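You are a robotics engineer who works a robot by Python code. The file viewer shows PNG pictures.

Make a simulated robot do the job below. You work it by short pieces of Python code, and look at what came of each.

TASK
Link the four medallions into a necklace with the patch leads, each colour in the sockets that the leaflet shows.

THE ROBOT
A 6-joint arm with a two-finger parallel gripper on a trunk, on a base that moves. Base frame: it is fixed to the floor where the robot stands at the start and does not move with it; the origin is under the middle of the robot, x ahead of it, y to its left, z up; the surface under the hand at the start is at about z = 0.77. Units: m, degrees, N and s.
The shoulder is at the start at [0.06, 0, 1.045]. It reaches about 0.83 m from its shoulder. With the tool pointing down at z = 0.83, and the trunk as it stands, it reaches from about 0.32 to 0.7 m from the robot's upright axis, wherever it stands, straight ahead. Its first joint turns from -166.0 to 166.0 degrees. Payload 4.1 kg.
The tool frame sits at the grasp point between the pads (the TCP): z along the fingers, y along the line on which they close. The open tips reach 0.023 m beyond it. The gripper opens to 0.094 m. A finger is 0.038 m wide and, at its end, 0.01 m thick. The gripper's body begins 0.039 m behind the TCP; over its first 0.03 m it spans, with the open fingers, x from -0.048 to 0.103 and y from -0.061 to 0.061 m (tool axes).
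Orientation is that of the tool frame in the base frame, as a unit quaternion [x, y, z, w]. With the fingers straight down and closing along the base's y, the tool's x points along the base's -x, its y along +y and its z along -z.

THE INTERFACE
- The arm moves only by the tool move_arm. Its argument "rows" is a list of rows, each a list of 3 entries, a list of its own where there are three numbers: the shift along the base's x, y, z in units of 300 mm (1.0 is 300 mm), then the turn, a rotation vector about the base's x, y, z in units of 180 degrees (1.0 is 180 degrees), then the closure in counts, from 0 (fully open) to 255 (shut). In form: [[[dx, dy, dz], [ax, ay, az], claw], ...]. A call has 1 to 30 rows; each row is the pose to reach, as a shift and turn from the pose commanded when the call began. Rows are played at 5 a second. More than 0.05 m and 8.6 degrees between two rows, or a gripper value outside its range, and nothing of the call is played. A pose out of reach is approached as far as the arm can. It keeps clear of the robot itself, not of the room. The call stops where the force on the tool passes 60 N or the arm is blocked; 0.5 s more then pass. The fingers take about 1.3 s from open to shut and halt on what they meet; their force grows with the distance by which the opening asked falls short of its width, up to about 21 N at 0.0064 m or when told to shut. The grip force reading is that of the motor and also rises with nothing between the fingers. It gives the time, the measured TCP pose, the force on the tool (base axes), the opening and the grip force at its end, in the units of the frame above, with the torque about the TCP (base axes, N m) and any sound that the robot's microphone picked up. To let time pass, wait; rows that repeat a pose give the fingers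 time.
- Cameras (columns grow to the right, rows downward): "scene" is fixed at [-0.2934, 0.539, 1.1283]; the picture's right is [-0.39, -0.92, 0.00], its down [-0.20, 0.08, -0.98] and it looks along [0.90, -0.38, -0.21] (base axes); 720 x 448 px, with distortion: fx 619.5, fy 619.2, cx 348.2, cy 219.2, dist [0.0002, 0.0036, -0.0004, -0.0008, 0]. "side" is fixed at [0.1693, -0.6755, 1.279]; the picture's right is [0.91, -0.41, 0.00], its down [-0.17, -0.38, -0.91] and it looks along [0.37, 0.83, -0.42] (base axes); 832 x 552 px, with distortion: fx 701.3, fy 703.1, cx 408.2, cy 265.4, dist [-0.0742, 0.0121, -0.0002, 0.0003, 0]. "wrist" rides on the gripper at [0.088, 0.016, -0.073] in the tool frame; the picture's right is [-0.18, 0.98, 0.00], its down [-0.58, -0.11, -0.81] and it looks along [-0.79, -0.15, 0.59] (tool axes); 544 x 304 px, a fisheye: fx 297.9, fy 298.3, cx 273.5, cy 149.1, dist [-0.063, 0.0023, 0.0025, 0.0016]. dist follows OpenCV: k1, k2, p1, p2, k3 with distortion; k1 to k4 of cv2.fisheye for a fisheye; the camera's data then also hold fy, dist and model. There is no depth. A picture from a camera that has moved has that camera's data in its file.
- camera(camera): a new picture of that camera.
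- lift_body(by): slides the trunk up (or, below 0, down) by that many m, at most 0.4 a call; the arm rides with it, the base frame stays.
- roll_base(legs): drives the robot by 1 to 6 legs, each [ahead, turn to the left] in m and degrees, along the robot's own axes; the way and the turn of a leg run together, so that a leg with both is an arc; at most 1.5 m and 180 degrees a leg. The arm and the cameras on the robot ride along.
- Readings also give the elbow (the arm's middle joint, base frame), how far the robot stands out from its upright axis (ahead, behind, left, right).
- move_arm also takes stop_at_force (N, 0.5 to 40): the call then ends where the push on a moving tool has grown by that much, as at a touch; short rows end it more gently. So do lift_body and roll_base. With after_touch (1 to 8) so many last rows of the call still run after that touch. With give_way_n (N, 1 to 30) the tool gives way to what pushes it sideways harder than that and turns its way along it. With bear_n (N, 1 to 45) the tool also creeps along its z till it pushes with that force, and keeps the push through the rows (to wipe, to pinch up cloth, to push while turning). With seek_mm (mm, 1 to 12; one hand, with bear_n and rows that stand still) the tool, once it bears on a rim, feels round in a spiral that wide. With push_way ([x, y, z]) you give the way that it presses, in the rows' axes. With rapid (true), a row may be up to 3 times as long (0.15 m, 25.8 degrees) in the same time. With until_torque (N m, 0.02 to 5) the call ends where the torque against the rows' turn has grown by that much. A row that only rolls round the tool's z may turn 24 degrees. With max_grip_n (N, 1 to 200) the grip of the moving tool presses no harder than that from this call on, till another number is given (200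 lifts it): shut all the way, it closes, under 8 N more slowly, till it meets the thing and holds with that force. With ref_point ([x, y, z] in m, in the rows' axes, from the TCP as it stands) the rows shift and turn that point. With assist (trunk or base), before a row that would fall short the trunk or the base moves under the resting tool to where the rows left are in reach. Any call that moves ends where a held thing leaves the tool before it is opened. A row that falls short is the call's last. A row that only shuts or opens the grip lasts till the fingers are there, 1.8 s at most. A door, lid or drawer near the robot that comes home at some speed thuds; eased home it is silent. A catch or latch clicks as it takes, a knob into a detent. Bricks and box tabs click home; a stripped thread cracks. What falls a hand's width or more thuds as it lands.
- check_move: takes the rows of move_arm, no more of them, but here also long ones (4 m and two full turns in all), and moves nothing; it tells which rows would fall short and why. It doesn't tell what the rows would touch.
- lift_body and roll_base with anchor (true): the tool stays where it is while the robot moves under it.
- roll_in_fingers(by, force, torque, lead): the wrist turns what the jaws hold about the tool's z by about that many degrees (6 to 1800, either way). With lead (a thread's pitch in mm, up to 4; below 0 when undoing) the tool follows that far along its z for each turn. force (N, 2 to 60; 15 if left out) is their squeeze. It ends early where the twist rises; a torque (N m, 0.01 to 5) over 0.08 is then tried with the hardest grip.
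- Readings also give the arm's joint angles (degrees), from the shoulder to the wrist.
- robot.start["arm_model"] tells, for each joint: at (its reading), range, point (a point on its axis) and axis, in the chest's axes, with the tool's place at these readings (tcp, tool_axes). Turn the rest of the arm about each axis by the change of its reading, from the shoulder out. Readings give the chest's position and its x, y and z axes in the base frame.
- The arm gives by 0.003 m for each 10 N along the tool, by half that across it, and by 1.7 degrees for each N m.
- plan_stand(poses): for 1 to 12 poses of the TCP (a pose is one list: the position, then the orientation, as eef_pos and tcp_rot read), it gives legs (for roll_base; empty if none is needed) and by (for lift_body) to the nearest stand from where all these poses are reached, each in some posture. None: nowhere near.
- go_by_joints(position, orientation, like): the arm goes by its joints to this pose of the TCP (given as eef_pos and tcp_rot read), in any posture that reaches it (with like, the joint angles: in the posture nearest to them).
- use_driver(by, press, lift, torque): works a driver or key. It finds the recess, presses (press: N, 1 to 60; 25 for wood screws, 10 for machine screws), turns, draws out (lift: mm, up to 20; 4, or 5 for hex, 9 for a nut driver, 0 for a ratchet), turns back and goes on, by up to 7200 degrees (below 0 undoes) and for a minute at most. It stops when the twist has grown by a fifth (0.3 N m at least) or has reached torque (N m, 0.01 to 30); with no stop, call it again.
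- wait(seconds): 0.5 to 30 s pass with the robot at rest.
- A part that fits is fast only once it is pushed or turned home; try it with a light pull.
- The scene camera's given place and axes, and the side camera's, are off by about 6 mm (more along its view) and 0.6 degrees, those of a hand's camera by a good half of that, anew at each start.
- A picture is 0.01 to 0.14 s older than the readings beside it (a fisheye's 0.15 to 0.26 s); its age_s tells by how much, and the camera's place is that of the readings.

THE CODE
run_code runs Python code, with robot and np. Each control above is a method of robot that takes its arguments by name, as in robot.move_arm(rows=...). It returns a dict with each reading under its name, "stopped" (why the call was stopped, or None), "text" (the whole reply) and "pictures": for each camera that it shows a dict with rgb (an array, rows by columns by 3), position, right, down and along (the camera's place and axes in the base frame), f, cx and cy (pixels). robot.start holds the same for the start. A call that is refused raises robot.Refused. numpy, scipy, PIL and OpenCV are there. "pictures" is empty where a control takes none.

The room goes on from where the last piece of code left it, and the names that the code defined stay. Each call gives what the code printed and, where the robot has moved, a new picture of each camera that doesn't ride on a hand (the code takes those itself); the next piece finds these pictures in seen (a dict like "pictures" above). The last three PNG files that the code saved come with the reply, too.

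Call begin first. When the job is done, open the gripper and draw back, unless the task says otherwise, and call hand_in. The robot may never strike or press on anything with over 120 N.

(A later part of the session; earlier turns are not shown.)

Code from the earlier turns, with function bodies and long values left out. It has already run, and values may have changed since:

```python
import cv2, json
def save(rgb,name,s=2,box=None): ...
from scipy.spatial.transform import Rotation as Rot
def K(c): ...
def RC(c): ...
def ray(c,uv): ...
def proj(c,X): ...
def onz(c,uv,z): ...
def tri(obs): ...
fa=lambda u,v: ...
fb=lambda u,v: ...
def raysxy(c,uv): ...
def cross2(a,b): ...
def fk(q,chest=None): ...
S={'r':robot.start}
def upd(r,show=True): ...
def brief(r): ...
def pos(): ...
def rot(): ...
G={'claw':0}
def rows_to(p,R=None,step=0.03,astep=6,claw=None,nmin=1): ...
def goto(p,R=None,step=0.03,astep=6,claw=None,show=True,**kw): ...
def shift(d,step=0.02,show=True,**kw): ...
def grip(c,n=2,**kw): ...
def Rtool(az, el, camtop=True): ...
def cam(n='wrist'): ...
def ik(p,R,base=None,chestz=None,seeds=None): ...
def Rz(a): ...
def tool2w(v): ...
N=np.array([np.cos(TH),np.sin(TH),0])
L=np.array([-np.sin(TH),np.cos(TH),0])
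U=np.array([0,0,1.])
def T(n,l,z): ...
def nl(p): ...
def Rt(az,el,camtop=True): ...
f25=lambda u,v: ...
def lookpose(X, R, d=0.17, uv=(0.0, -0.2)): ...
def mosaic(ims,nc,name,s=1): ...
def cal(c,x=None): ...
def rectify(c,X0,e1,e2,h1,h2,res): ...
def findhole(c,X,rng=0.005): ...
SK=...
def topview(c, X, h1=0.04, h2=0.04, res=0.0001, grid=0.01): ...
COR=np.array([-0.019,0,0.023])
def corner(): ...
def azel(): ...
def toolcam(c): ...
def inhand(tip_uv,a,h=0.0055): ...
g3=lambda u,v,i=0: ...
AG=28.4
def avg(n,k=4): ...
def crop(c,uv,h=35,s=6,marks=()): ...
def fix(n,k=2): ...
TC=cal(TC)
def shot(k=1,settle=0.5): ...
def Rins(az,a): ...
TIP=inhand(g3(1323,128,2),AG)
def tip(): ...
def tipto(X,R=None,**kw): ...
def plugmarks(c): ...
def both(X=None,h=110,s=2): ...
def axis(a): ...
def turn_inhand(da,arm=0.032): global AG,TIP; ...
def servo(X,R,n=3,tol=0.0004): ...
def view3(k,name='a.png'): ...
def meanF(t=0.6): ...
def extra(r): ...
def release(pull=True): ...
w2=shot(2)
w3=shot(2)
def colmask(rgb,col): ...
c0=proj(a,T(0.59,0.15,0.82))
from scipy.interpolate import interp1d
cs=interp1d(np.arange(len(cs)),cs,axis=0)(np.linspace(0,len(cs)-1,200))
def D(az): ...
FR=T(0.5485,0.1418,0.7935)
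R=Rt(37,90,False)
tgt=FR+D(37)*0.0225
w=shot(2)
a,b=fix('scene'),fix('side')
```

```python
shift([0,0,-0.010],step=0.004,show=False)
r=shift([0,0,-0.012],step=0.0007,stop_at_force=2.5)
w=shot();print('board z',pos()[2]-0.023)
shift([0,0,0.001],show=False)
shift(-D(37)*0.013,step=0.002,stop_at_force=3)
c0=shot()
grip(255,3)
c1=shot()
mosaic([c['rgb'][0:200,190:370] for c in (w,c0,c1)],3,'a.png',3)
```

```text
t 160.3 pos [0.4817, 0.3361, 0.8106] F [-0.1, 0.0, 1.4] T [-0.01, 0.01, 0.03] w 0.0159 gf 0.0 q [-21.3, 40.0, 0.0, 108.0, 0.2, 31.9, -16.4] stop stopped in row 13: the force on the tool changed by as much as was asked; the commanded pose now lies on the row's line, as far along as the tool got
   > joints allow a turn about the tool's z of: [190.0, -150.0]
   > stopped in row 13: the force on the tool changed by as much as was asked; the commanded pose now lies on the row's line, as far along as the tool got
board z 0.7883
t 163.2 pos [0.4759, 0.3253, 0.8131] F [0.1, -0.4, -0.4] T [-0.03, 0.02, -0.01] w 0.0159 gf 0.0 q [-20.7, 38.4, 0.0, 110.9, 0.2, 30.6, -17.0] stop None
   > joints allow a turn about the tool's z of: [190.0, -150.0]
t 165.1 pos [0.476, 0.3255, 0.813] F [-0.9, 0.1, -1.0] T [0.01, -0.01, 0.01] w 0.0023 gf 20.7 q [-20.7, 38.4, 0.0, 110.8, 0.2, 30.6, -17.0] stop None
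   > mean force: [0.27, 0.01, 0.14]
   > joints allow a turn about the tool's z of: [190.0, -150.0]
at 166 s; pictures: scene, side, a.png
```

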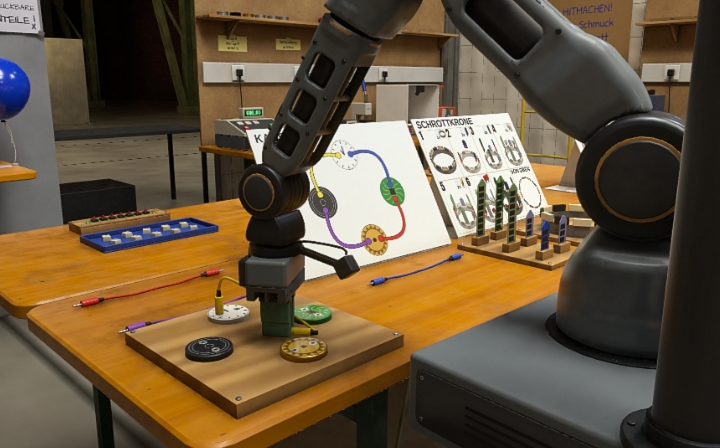

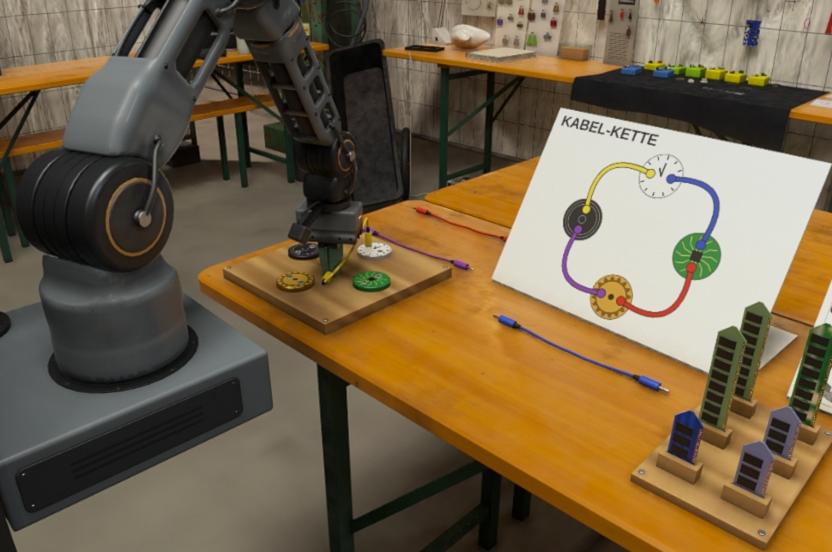

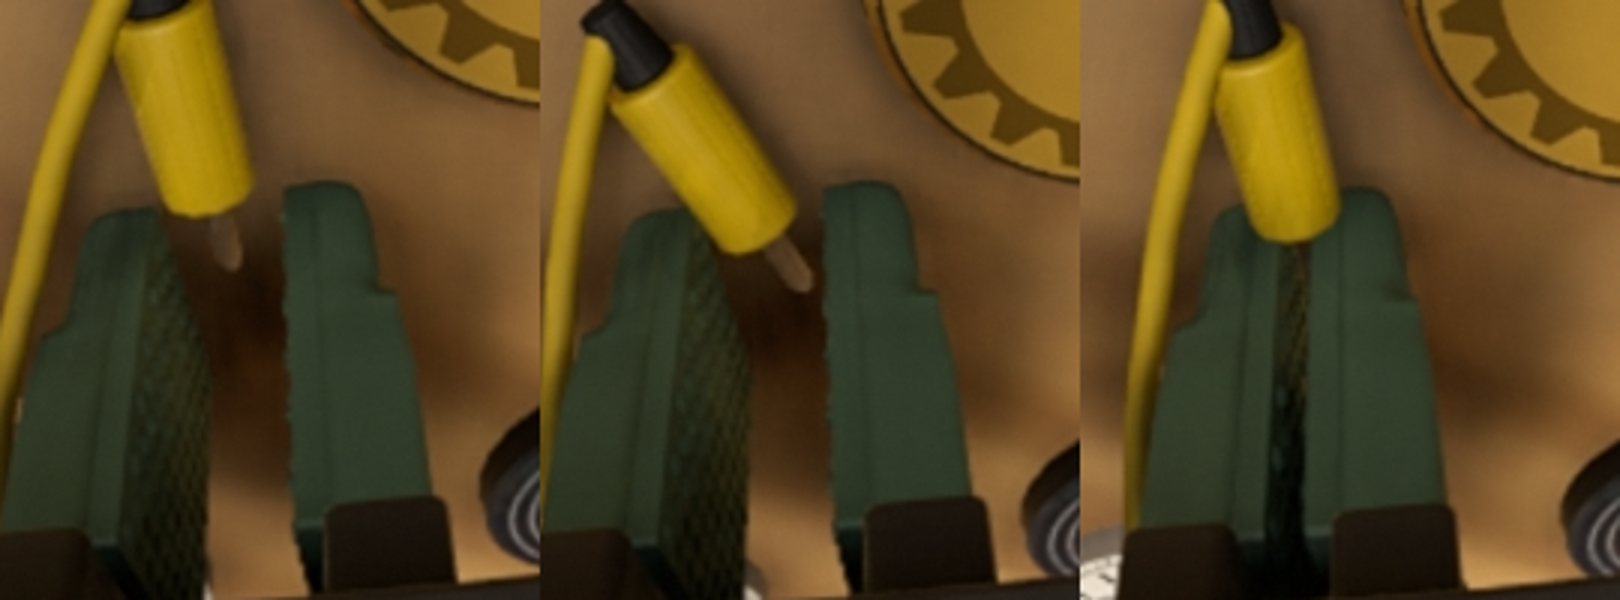

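```python
ZB=0.788;ZT=0.770
shift([0,0,0.015],step=0.005,show=False)
ims=both()
for h,az in [((0.518,0.15),70),((0.52,0.195),105)]:
    goto(T(*h,ZB+0.023+0.016)+D(az)*0.056,Rt(az,90,False),step=0.008,astep=4)
    ims+=both()
mosaic(ims[0::2]+ims[1::2],3,'b.png')
w=shot();save(w['rgb'],'a.png',2)
```

```text
t 168.7 pos [0.4384, 0.3707, 0.8276] F [-0.3, 0.2, 0.2] T [0.0, 0.01, 0.0] w 0.0023 gf 21.3 q [-28.8, 36.7, 0.0, 110.3, -0.3, 32.9, -41.1] stop None
   > joints allow a turn about the tool's z of: [210.0, -130.0]
t 171.0 pos [0.3891, 0.4043, 0.825] F [0.1, 0.1, -0.4] T [0.03, 0.01, 0.02] w 0.0023 gf 20.9 q [-36.4, 36.6, 0.0, 110.9, 0.0, 32.6, -68.9] stop None
   > joints allow a turn about the tool's z of: [240.0, -100.0]
at 171 s; pictures: scene, side, b.png, a.png
```

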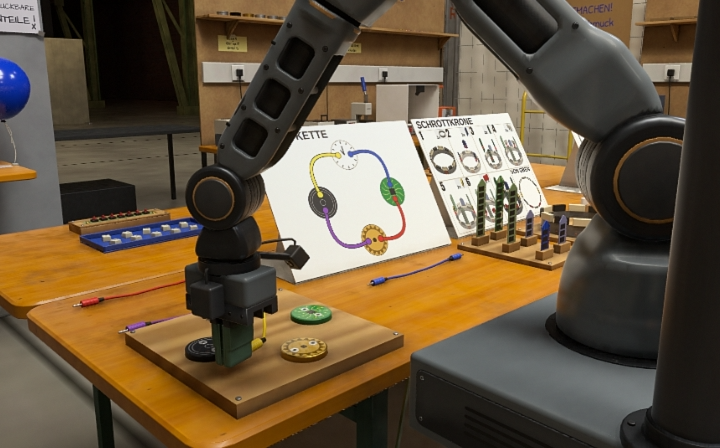

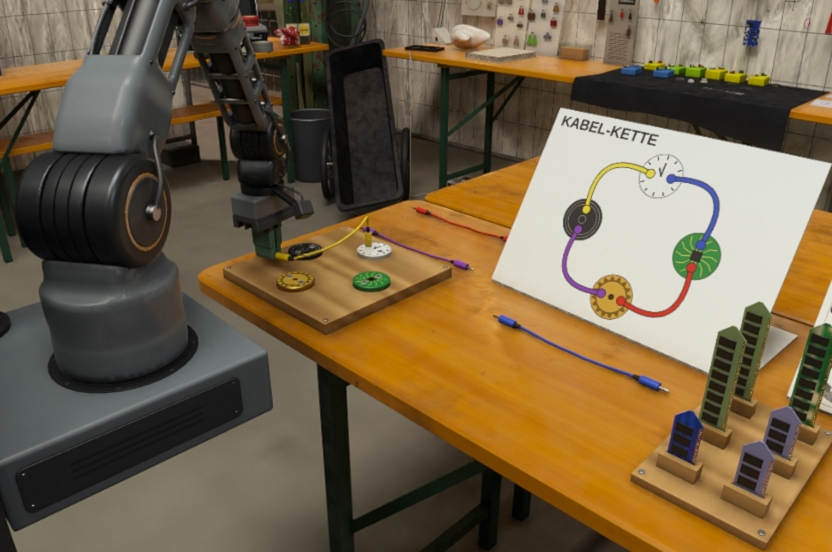

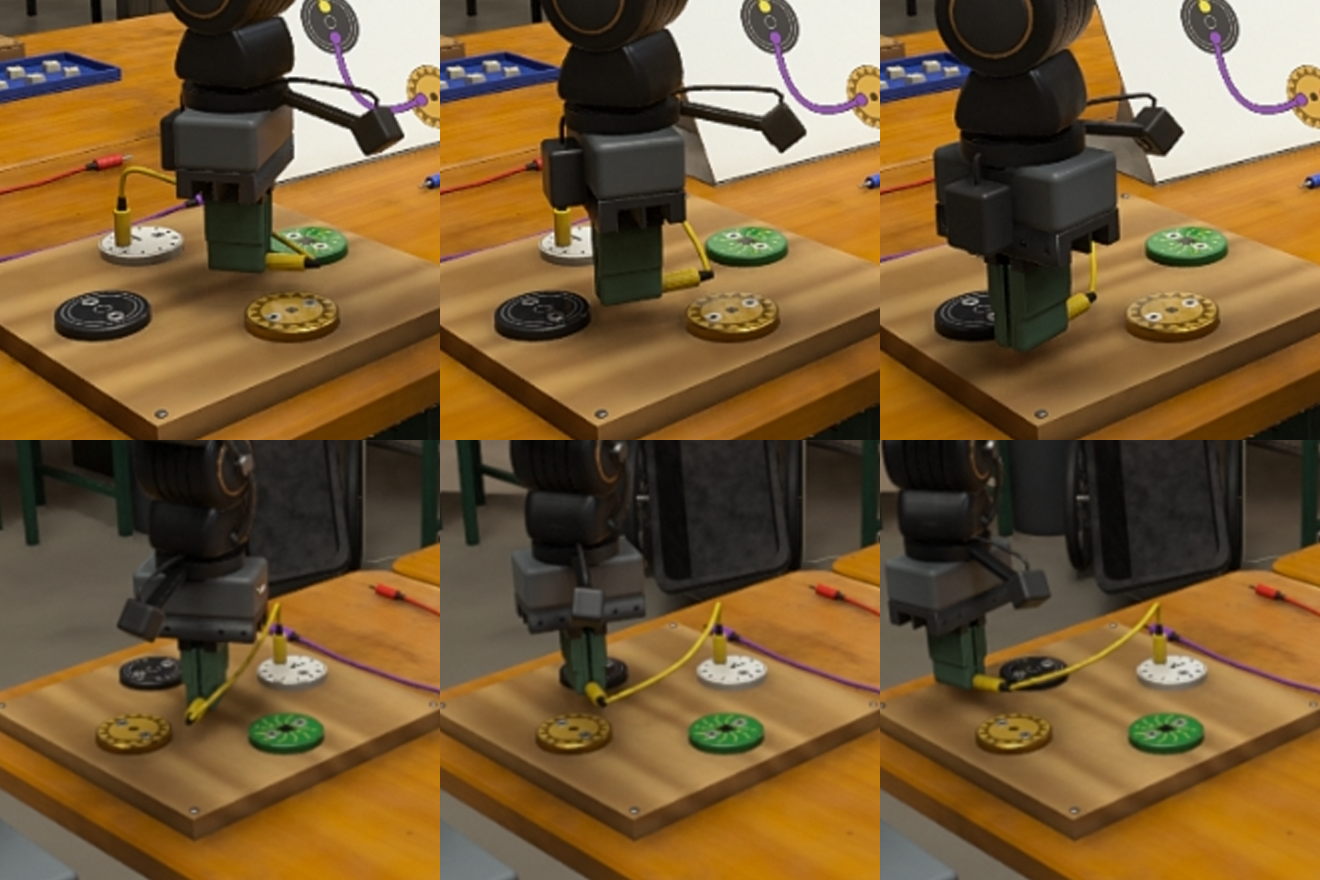

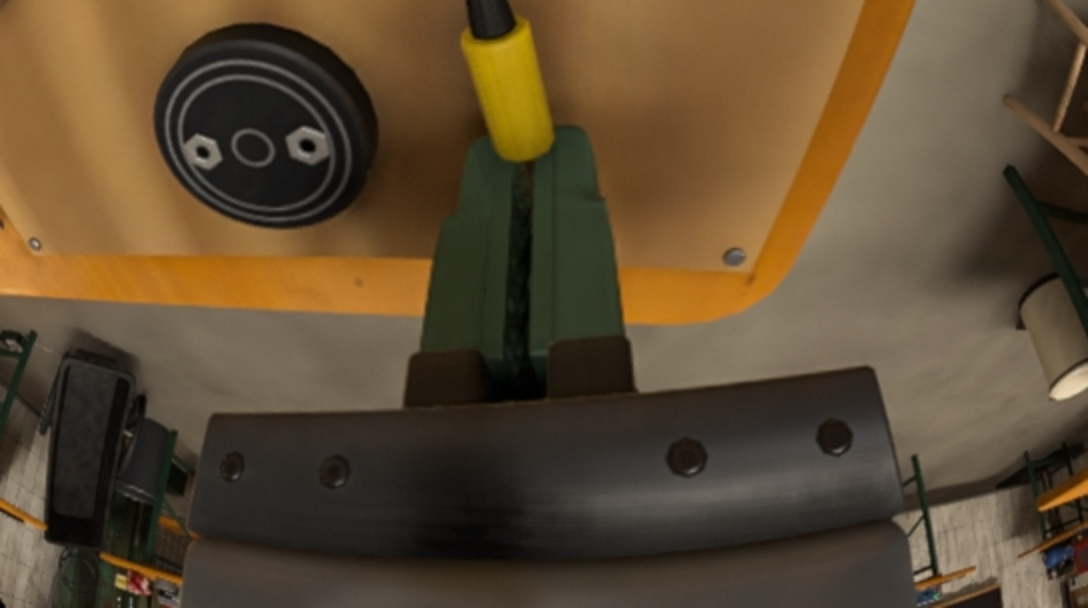

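```python
shift([0,0,-(pos()[2]-(ZB+0.023+0.0015))],step=0.003)
grip(215,3);grip(170,2)
shift([0,0,0.05],step=0.012,show=False)
goto(T(0.50,0.22,0.95),Rt(105,90,False),show=False,claw=0)
goto(T(0.50,0.22,0.95),Rt(20,90,False),show=False,astep=8)
goto(T(0.50,0.22,0.95),Rt(-75,95,False),show=False,astep=8)
Rp=Rt(105,33)
print(ik(T(0.517,0.212,ZB)-Rp@COR,Rp))
goto(T(0.517,0.212,0.875)-Rp@COR,Rp);w=shot(2)
save(w['rgb'],'a.png',2)
mosaic([topview(w,T(0.52,0.21,ZB+0.0055),0.04,0.04)],1,'b.png')
```

```text
t 172.7 pos [0.3928, 0.4028, 0.8124] F [0.2, 1.4, -0.2] T [0.0, -0.02, 0.0] w 0.0023 gf 21.3 q [-36.2, 38.5, 0.0, 110.4, 0.0, 31.1, -69.1] stop None
   > joints allow a turn about the tool's z of: [240.0, -100.0]
t 173.9 pos [0.3927, 0.4029, 0.8124] F [0.8, 0.4, -0.4] T [0.03, 0.01, -0.03] w 0.0151 gf 0.0 q [-36.2, 38.5, 0.0, 110.4, -0.1, 31.1, -69.1] stop None
   > mean force: [0.11, -0.11, -0.13]
   > joints allow a turn about the tool's z of: [240.0, -100.0]
t 174.9 pos [0.3927, 0.403, 0.8123] F [1.0, 0.6, -0.8] T [0.01, -0.01, -0.02] w 0.0313 gf 0.0 q [-36.2, 38.6, 0.0, 110.4, -0.1, 31.1, -69.1] stop None
   > mean force: [-0.28, 0.25, -0.01]
   > joints allow a turn about the tool's z of: [240.0, -100.0]
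[array([  -9.1,   48.4,    0. ,  112.1, -107.9,  -61.2, -157.7]), array([ -9.1,  48.4,   0. , 112. ,  72.1,  61.2,  22.3])]
t 185.3 pos [0.4205, 0.3684, 0.9014] F [-0.3, 0.7, -0.4] T [0.02, 0.01, -0.02] w 0.0941 gf 0.0 q [-9.3, 34.7, 0.0, 116.1, 68.0, 64.2, 32.3] stop None
   > joints allow a turn about the tool's z of: [140.0, -200.0]
at 186 s; pictures: scene, side, a.png, b.png
```

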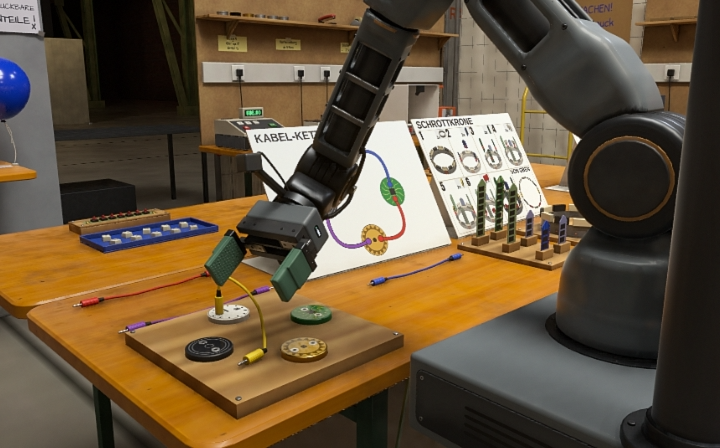

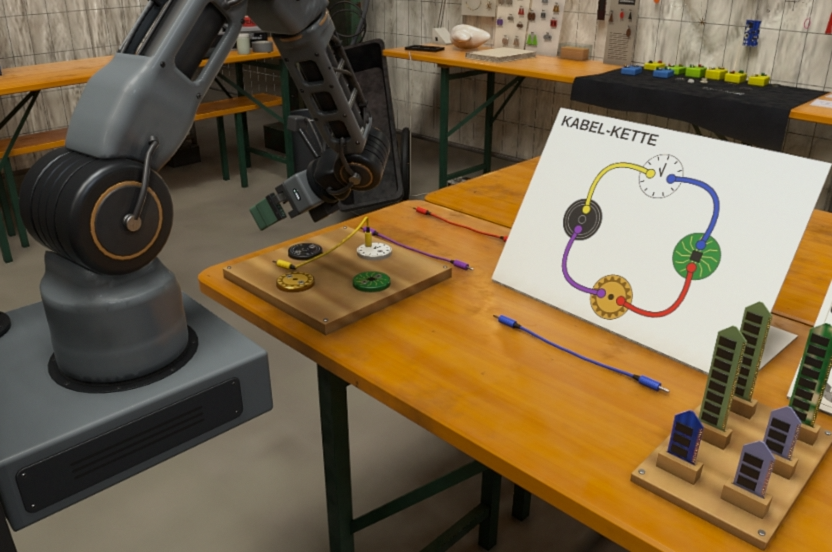

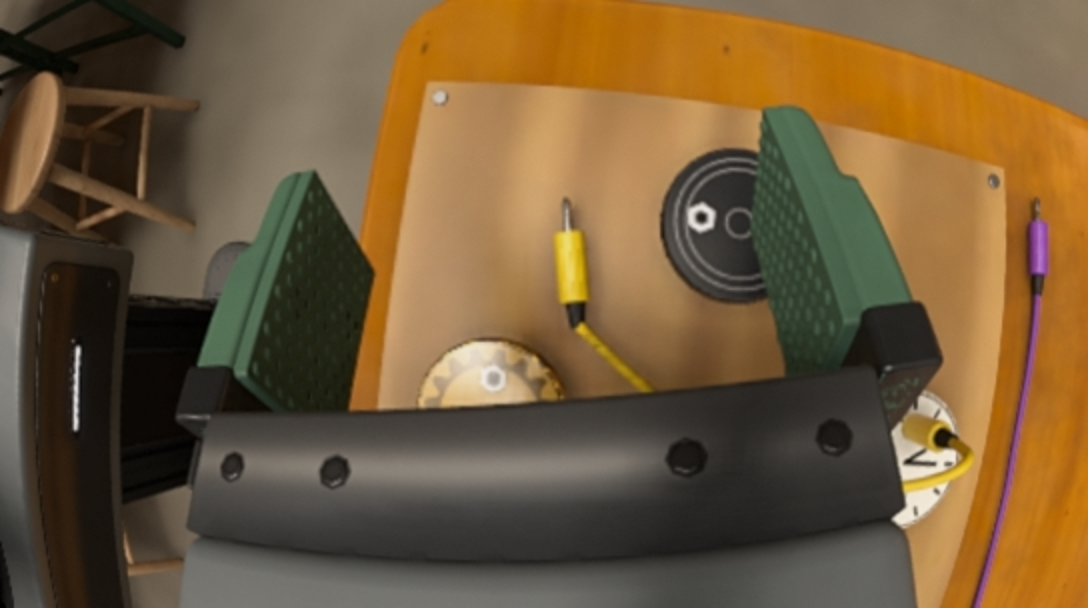

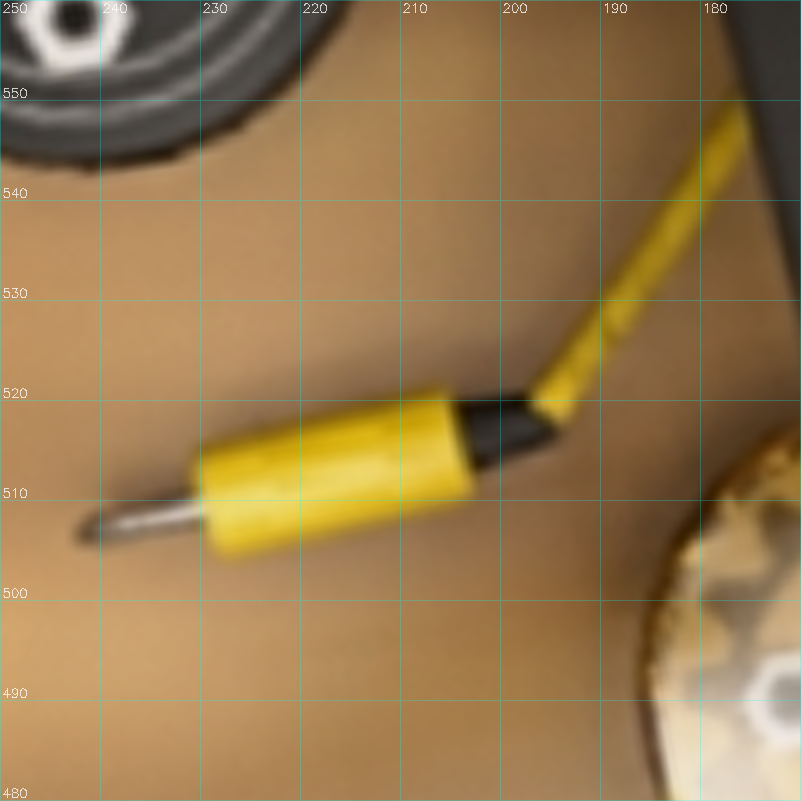

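```python
def likeness(im,col):
    f=im.astype(float)+6;r,g,b=f[...,0],f[...,1],f[...,2]
    if col=='y': s=np.minimum((g/r-0.66)/0.1,((g-b)/g-0.45)/0.15)
    if col=='b': s=(b/r-0.9)/0.6
    if col=='p': s=(b/g-0.95)/0.5
    if col=='r': s=(0.42-g/r)/0.12
    return np.clip(s,0,1)
def findplug(c,F,az,col,rng=0.008,daz=20):
    # F: guess of the barrel's front centre; returns front centre, azimuth, overlay
    res=0.0002;M=F-D(az)*0.0135
    im,XX=rectify(c,M,D(az),-D(az+90),0.036,0.028,res);m=likeness(im,col).astype(np.float32)
    best=None;yy,xx=np.mgrid[-100:101,-100:101]*res
    for da in np.arange(-daz,daz+.1,1.0):
        ca,sa=np.cos(np.radians(da)),np.sin(np.radians(da));u=xx*ca-yy*sa;v=xx*sa+yy*ca
        ins=np.clip((0.0135-np.abs(u))/res+.5,0,1)*np.clip((0.0055-np.abs(v))/res+.5,0,1)
        out=np.clip((0.016-np.abs(u))/res+.5,0,1)*np.clip((0.008-np.abs(v))/res+.5,0,1)
        sco=cv2.filter2D(m,-1,(2*ins-out).astype(np.float32),borderType=cv2.BORDER_CONSTANT)/ins.sum()
        sco[np.linalg.norm(XX-M,axis=2)>rng]=-9
        i,j=np.unravel_index(sco.argmax(),sco.shape)
        if best is None or sco[i,j]>best[0]: best=(sco[i,j],XX[i,j],az+da)
    s,M2,az2=best
    im=np.ascontiguousarray(cv2.resize(im,None,fx=1.5,fy=1.5,interpolation=cv2.INTER_CUBIC))
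    def q(X): return (int((X-XX[0,0])@D(az)/res*1.5),int((X-XX[0,0])@-D(az+90)/res*1.5))
    cv2.polylines(im,[np.array([q(M2+D(az2)*a*0.0135+D(az2+90)*b*0.0055) for a,b in[(1,1),(1,-1),(-1,-1),(-1,1)]])],True,(0,255,255),1)
    cv2.drawMarker(im,q(corner()),(255,255,255),cv2.MARKER_CROSS,15,1)
    print('plug front',nl(M2+D(az2)*0.0135),'az',az2,'score %.2f'%s)
    return M2+D(az2)*0.0135,az2,im
def approach(F,az,col,a,zs,hs,back=0.021,claw=180):
    ims=[]
    for h in hs:
        R=Rt(az,a);X=F-D(az)*back;X=np.r_[X[:2],zs+h]
        r=goto(X-R@COR,R,step=0.006,astep=3,claw=claw,show=False,stop_at_force=3)
        if r['stopped']: brief(r)
        w=shot(2);F,az,im=findplug(w,F,az,col);ims.append(im)
        e=F-corner();print('  corner behind front %.1f, lateral %.1f, height %.1f'%(e@D(az)*1000,e@D(az+90)*1000,(corner()[2]-zs)*1000),azel())
        if r['stopped']: break
    mosaic(ims,min(3,len(ims)),'a.png')
    return F,az
F,az,im=findplug(w,T(0.5092,0.230,ZB+0.0055),104,'y')
F,az=approach(F,az,'y',32,ZB,(0.045,0.022,0.010))
a,b=fix('scene'),fix('side')
mosaic([crop(c,proj(c,F+U*0.02-L*0.04),70,5) for c in (a,b)],2,'c.png')
```

```text
plug front [0.5095 0.2295 0.7935] az 104.0 score 0.78
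plug front [0.5082 0.2306 0.7935] az 104.0 score 0.85
  corner behind front 21.7, lateral 1.0, height 45.9 [104.27  31.92   0.12]
plug front [0.5085 0.2304 0.7935] az 104.0 score 0.81
  corner behind front 21.2, lateral -1.2, height 21.0 [103.94  31.63  -0.18]
plug front [0.5088 0.2309 0.7935] az 103.0 score 0.83
  corner behind front 21.5, lateral 0.6, height 11.4 [104.    32.19  -0.32]
at 192 s; pictures: scene, side, a.png, c.png
```

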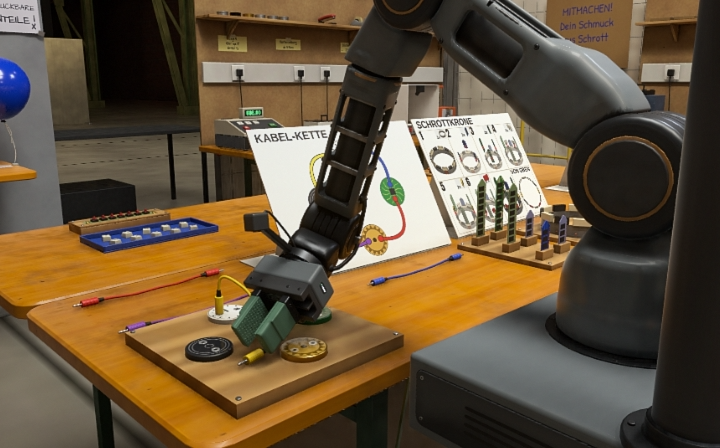

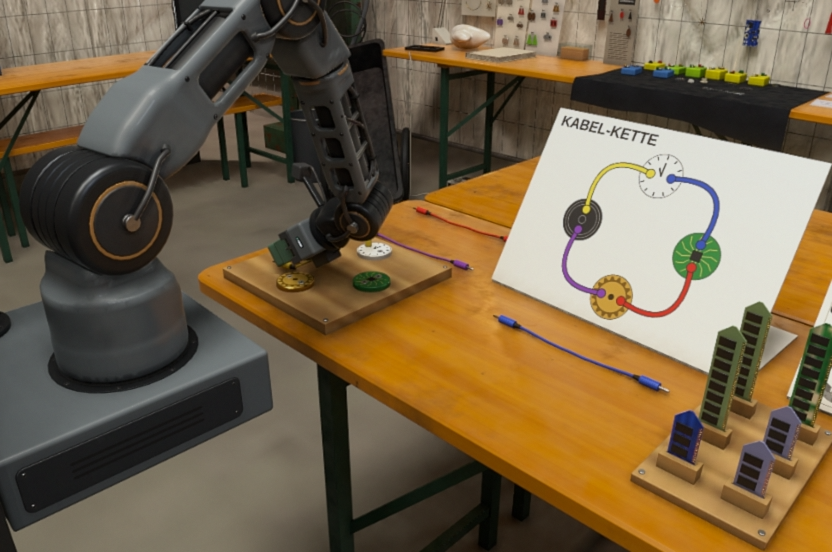

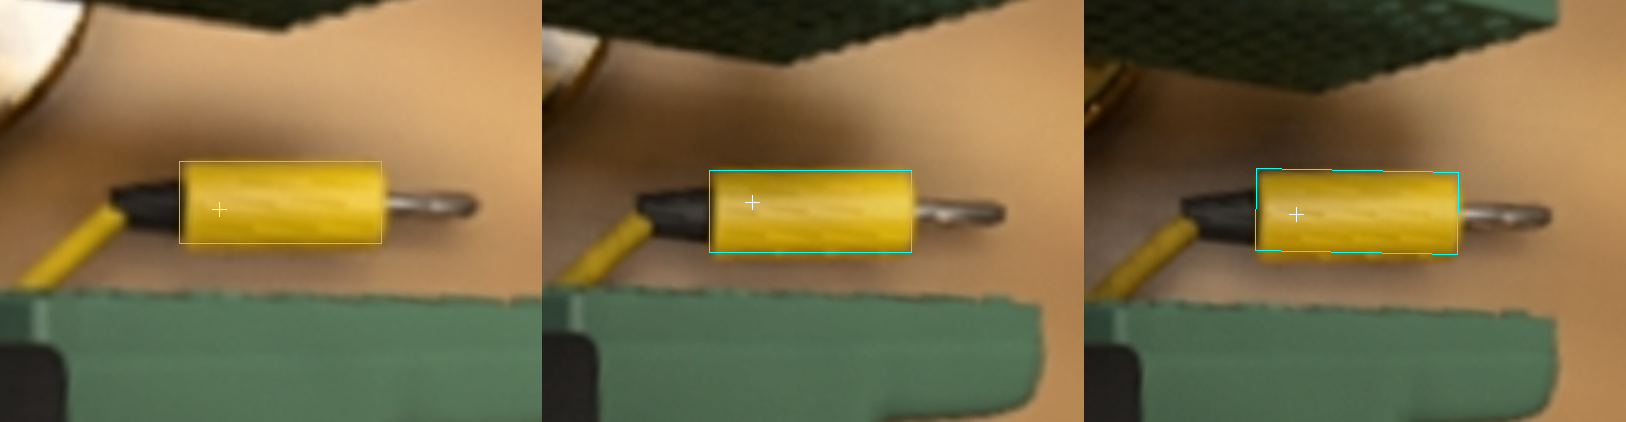

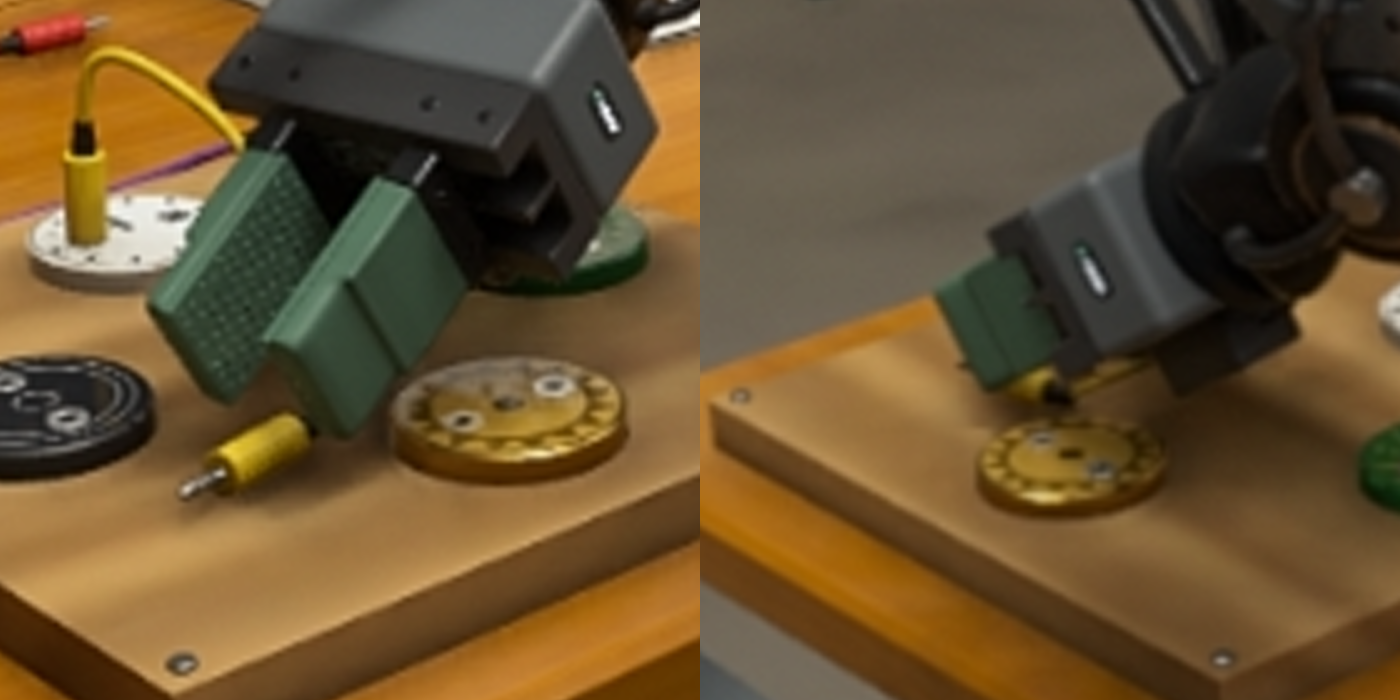

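```python
def touch_and_grip(F,az,col,zs):
    global TIP,AG
    h=corner()[2]-zs
    if h>0.006: shift([0,0,-(h-0.004)],step=0.002,show=False,stop_at_force=3)
    r=shift([0,0,-0.008],step=0.0006,stop_at_force=2.0,show=False)
    w=shot(2);print('touch' if r['stopped'] else 'NO TOUCH','corner h %.1f'%((corner()[2]-zs)*1000))
    F,az,im=findplug(w,F,az,col);e=F-corner()
    print('  corner behind front %.1f, lateral %.1f'%(e@D(az)*1000,e@D(az+90)*1000),azel())
    if not r['stopped'] or abs(corner()[2]-zs)>0.002 or not 0.018<e@D(az)<0.0245:
        save(im,'a.png',2);return None
    AG=azel()[1];TIP=COR+np.array([np.cos(np.radians(AG)),0,-np.sin(np.radians(AG))])*0.0055+axis(AG)*(e@D(az)+0.012)
    grip(255,3);c1=shot(2)
    shift([0,0,0.015],step=0.005,show=False);c2=shot(2)
    mosaic([crop(c,proj(TC,TIP-axis(AG)*0.02),70,4,[proj(TC,TIP-axis(AG)*d) for d in (0,0.012,0.039)]) for c in (w,c1,c2)],3,'a.png')
    print('TIP',TIP,AG,'width',S['r']['width']);return True
touch_and_grip(F,az,'y',ZB)
```

```text
touch corner h -0.7
plug front [0.5081 0.2295 0.7935] az 103.0 score 0.84
  corner behind front 20.7, lateral 0.6 [104.14  32.41  -0.39]
t 197.2 pos [0.418, 0.3628, 0.8168] F [0.7, 0.3, 0.6] T [0.0, -0.03, -0.02] w 0.0107 gf 20.1 q [-8.7, 48.3, 0.0, 113.2, 73.5, 61.3, 21.4] stop None
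   > mean force: [0.23, 0.07, 0.21]
   > joints allow a turn about the tool's z of: [150.0, -190.0]
TIP [0.0032 0.     0.0476] 32.41 width 0.0107
at 199 s; pictures: scene, side, a.png
```

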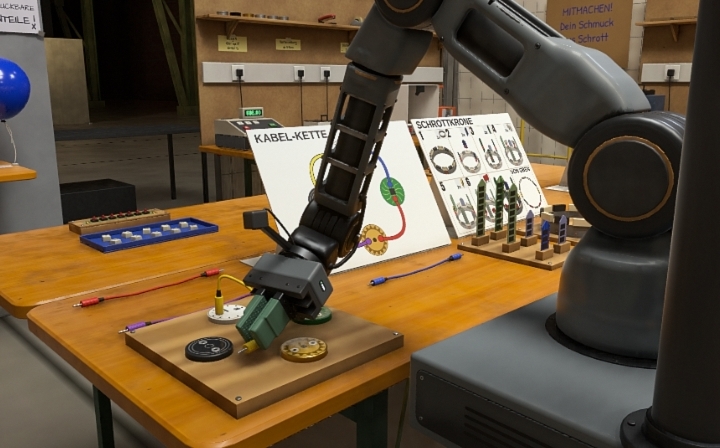

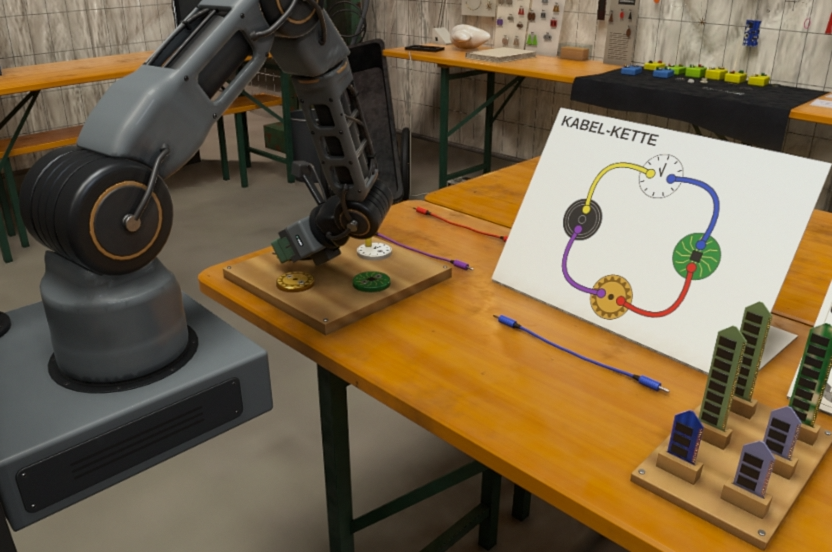

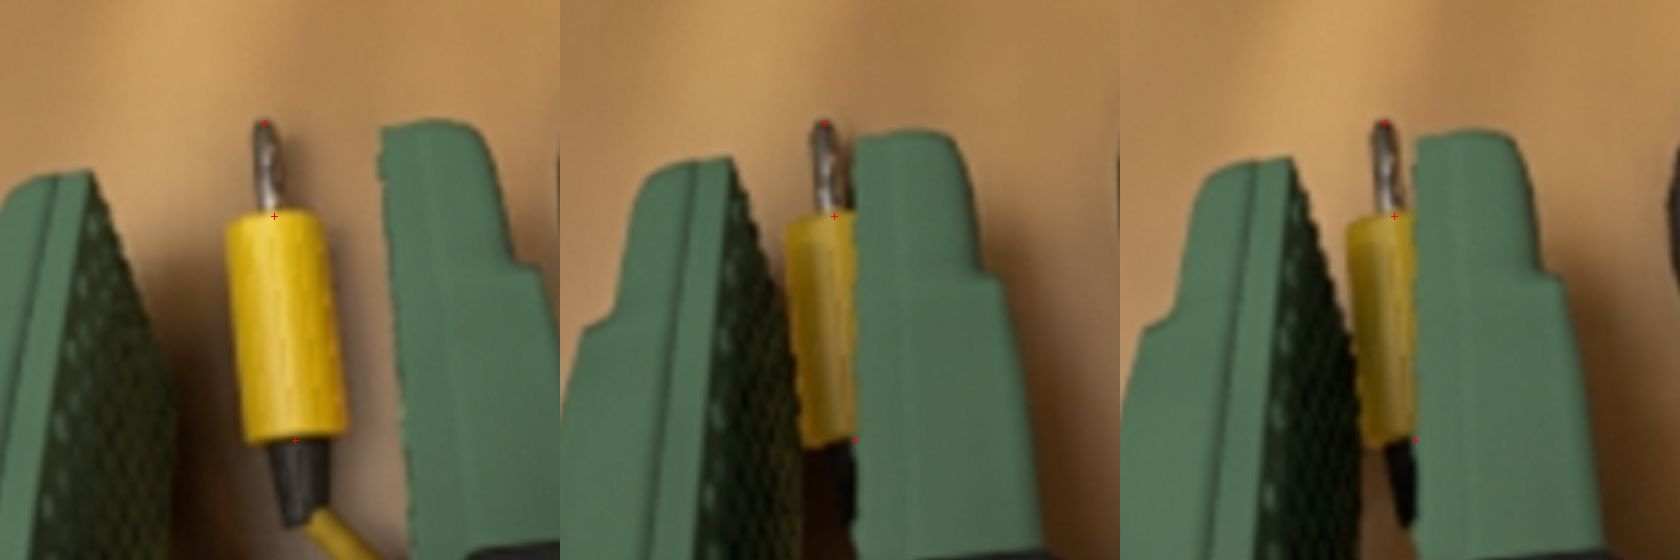

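```python
from scipy.spatial.transform import Slerp
def pathrows(wps,ref,step=0.008,astep=4):
    p0,R0=pos(),rot();Xa,Ra=p0+R0@ref,R0;rows=[]
    for X,R in wps:
        ang=np.degrees(Rot.from_matrix(R@Ra.T).magnitude())
        n=max(1,int(np.ceil(max(np.linalg.norm(X-Xa)/step,ang/astep))))
        sl=Slerp([0,1],Rot.from_matrix([Ra,R]))
        for i in range(1,n+1):
            Ri=sl(i/n).as_matrix();rows.append((Xa+(X-Xa)*i/n-Ri@ref,Ri))
        Xa,Ra=X,R
    return rows
def path(wps,ref=None,step=0.008,astep=4,show=True,**kw):
    ref=TIP if ref is None else ref
    poses=pathrows(wps,ref,step,astep);p0,R0=pos(),rot()
    while poses:
        k=min(30,len(poses))
        while Rot.from_matrix(poses[k-1][1]@R0.T).magnitude()>2.6: k-=1
        ch,poses=poses[:k],poses[k:]
        rows=[[list((p-p0)/0.3),list(Rot.from_matrix(R@R0.T).as_rotvec()/np.pi),G['claw']] for p,R in ch]
        ck=robot.check_move(rows=rows)['text']
        if 'every row is in reach' not in ck: print('NOT RUN:',ck);return None
        r=upd(robot.move_arm(rows=rows,**kw),False)
        if r['stopped'] or extra(r): brief(r);return r
        p0,R0=ch[-1]
    if show: brief(r)
    return r
path([(T(0.53,0.245,0.835),Rt(105,50)),(T(0.58,0.245,0.825),Rins(285,AG))],stop_at_force=4)
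ims=both()
servo(SK['bF']+U*0.003,Rins(285,AG))
view3('bF')
mosaic(ims+both(),2,'b.png')
```

```text
t 205.4 pos [0.4503, 0.4472, 0.867] F [1.4, 0.2, 0.6] T [0.0, 0.01, -0.01] w 0.0107 gf 20.8 q [-43.2, 48.9, 0.0, 83.3, -30.9, 67.4, 134.5] stop None
   > joints allow a turn about the tool's z of: [30.0, -300.0]
servo err [ 1.0281  1.1753 -1.1956] [-75.3   57.77  -0.09]
at 210 s; pictures: scene, side, a.png, b.png
```

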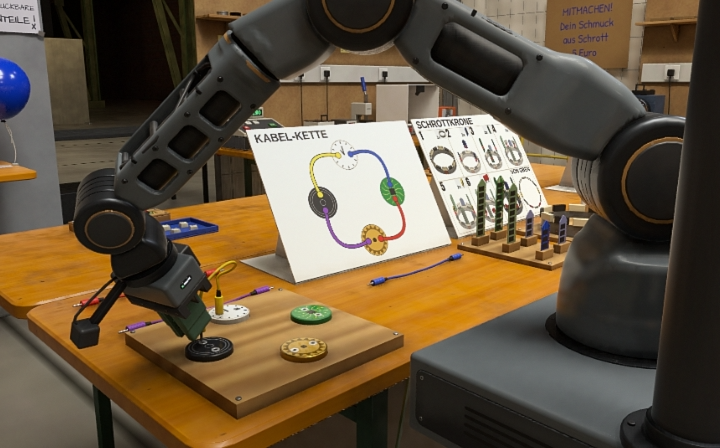

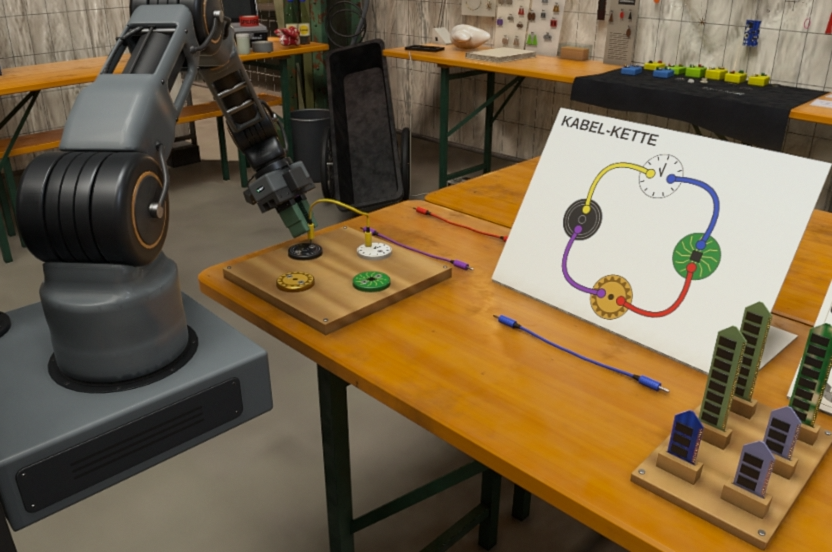

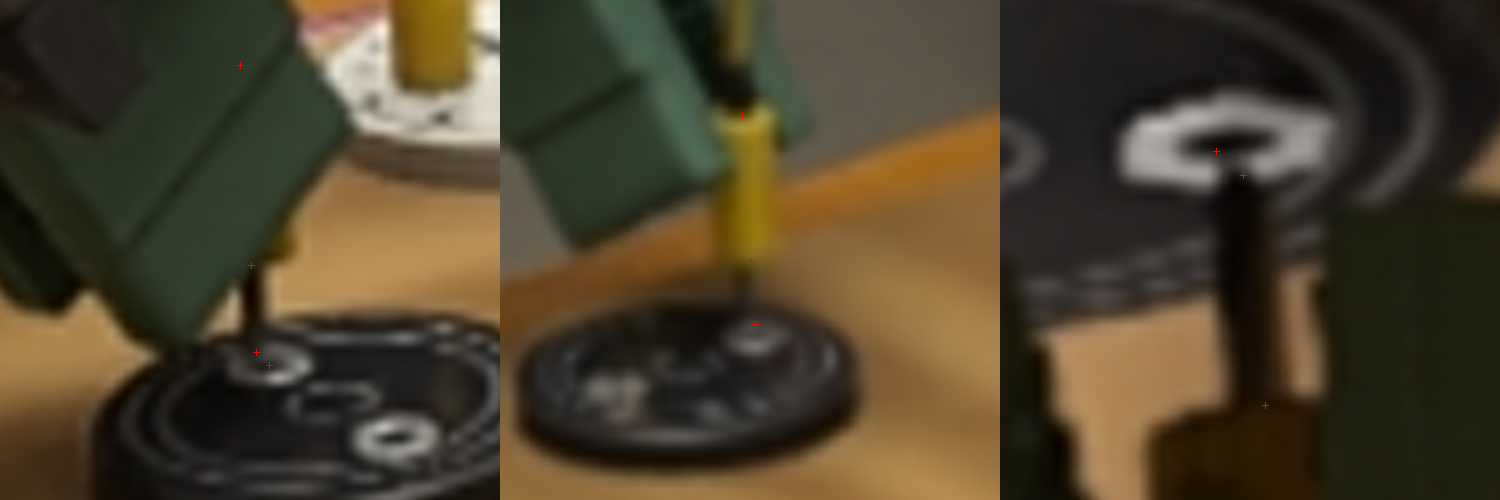

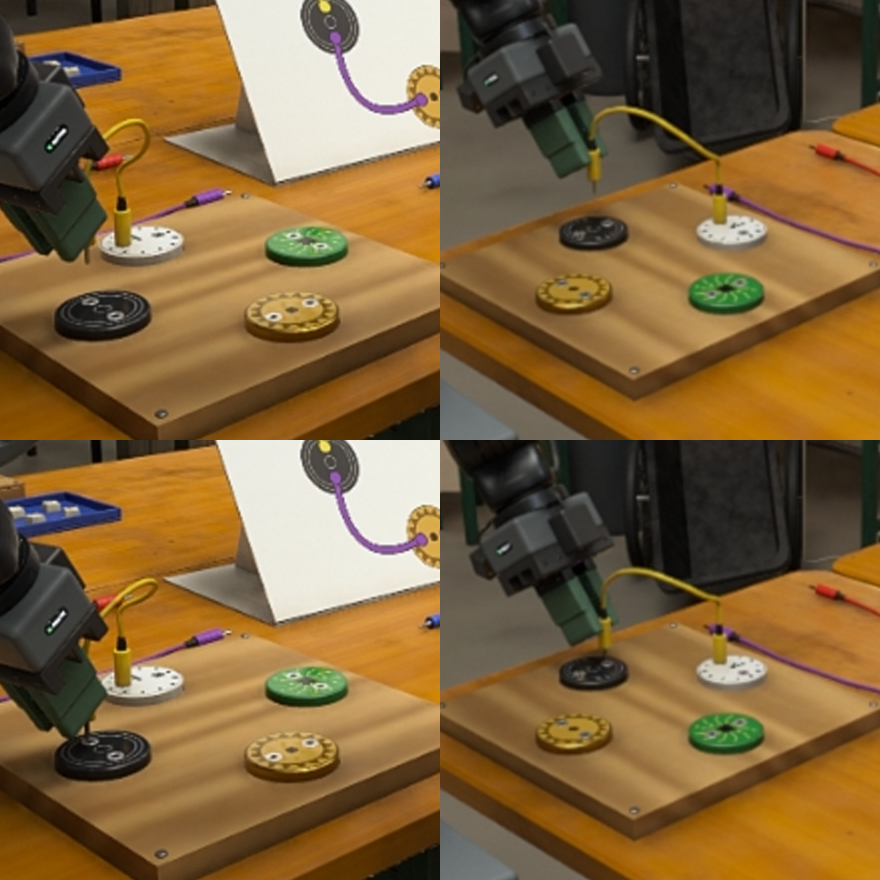

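```python
def view3(k,name='a.png',h=20,s=13):
    w=shot(3);a,b=fix('scene',4),fix('side',4);G['v3']=(a,b,w);G['s3']=s
    ims=[]
    for c,dz in ((a,0.012),(b,0.012),(w,0.004)):
        uv=proj(c,SK[k]+U*dz);im=crop(c,uv,h,s)
        g=im.astype(float)/255;g=g**0.7;im=(255*np.clip(g/np.percentile(g,99.5),0,1)).astype(np.uint8)
        im=np.ascontiguousarray(im)
        for dzz in (0,0.012,0.039):
            q=(proj(c,SK[k]+U*dzz)-uv+h)*s;cv2.drawMarker(im,(int(round(q[0])),int(round(q[1]))),(255,0,0),cv2.MARKER_CROSS,9,1)
        ims.append(im)
    mosaic(ims,3,name)
    print('tip-socket by readings',np.round(nl(tip()-SK[k])*1000,1),azel())
def correct(k,dx,s=None,sig=(0.3,0.3,0.25),dz=0):
    # dx: hole minus pin axis, in crop pixels, for scene, side, wrist (None: not seen)
    s=s or G['s3'];A=[];y=[]
    for c,d,sg in zip(G['v3'],dx,sig):
        if d is None: continue
        X=SK[k];p=proj(c,X);J=np.array([(proj(c,X+e*1e-4)-p)/1e-4 for e in (N,L,U)]).T
        row=J[0,:2]-J[0,2]/J[1,2]*J[1,:2]
        A.append(row/sg);y.append(d/s/sg)
    A=np.array(A);y=np.array(y);x=np.linalg.lstsq(A,y,rcond=None)[0]
    print('shift mm',x*1000,'res',A@x-y)
    shift(T(x[0],x[1],dz),step=0.001,show=False)
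correct('bF',(15,7,-9),10)
view3('bF')
```

```text
Traceback (most recent call last):
  File "code33", line 25, in <module>
    correct('bF',(15,7,-9),10)
    ~~~~~~~^^^^^^^^^^^^^^^^^^^
  File "code33", line 17, in correct
    for c,d,sg in zip(G['v3'],dx,sig):
                      ~^^^^^^
KeyError: 'v3'
at 210 s; pictures: none, as the robot has not moved
```

```python
view3('bF','b.png')
correct('bF',(15,7,-9),10)
view3('bF')
```

```text
tip-socket by readings [1.  1.2 1.7] [-75.3   57.76  -0.09]
shift mm [-0.1659 -2.0912] res [ 0.1671 -0.2822  0.0809]
tip-socket by readings [0.1 0.2 2.3] [-75.31  57.76  -0.11]
at 212 s; pictures: scene, side, b.png, a.png
```

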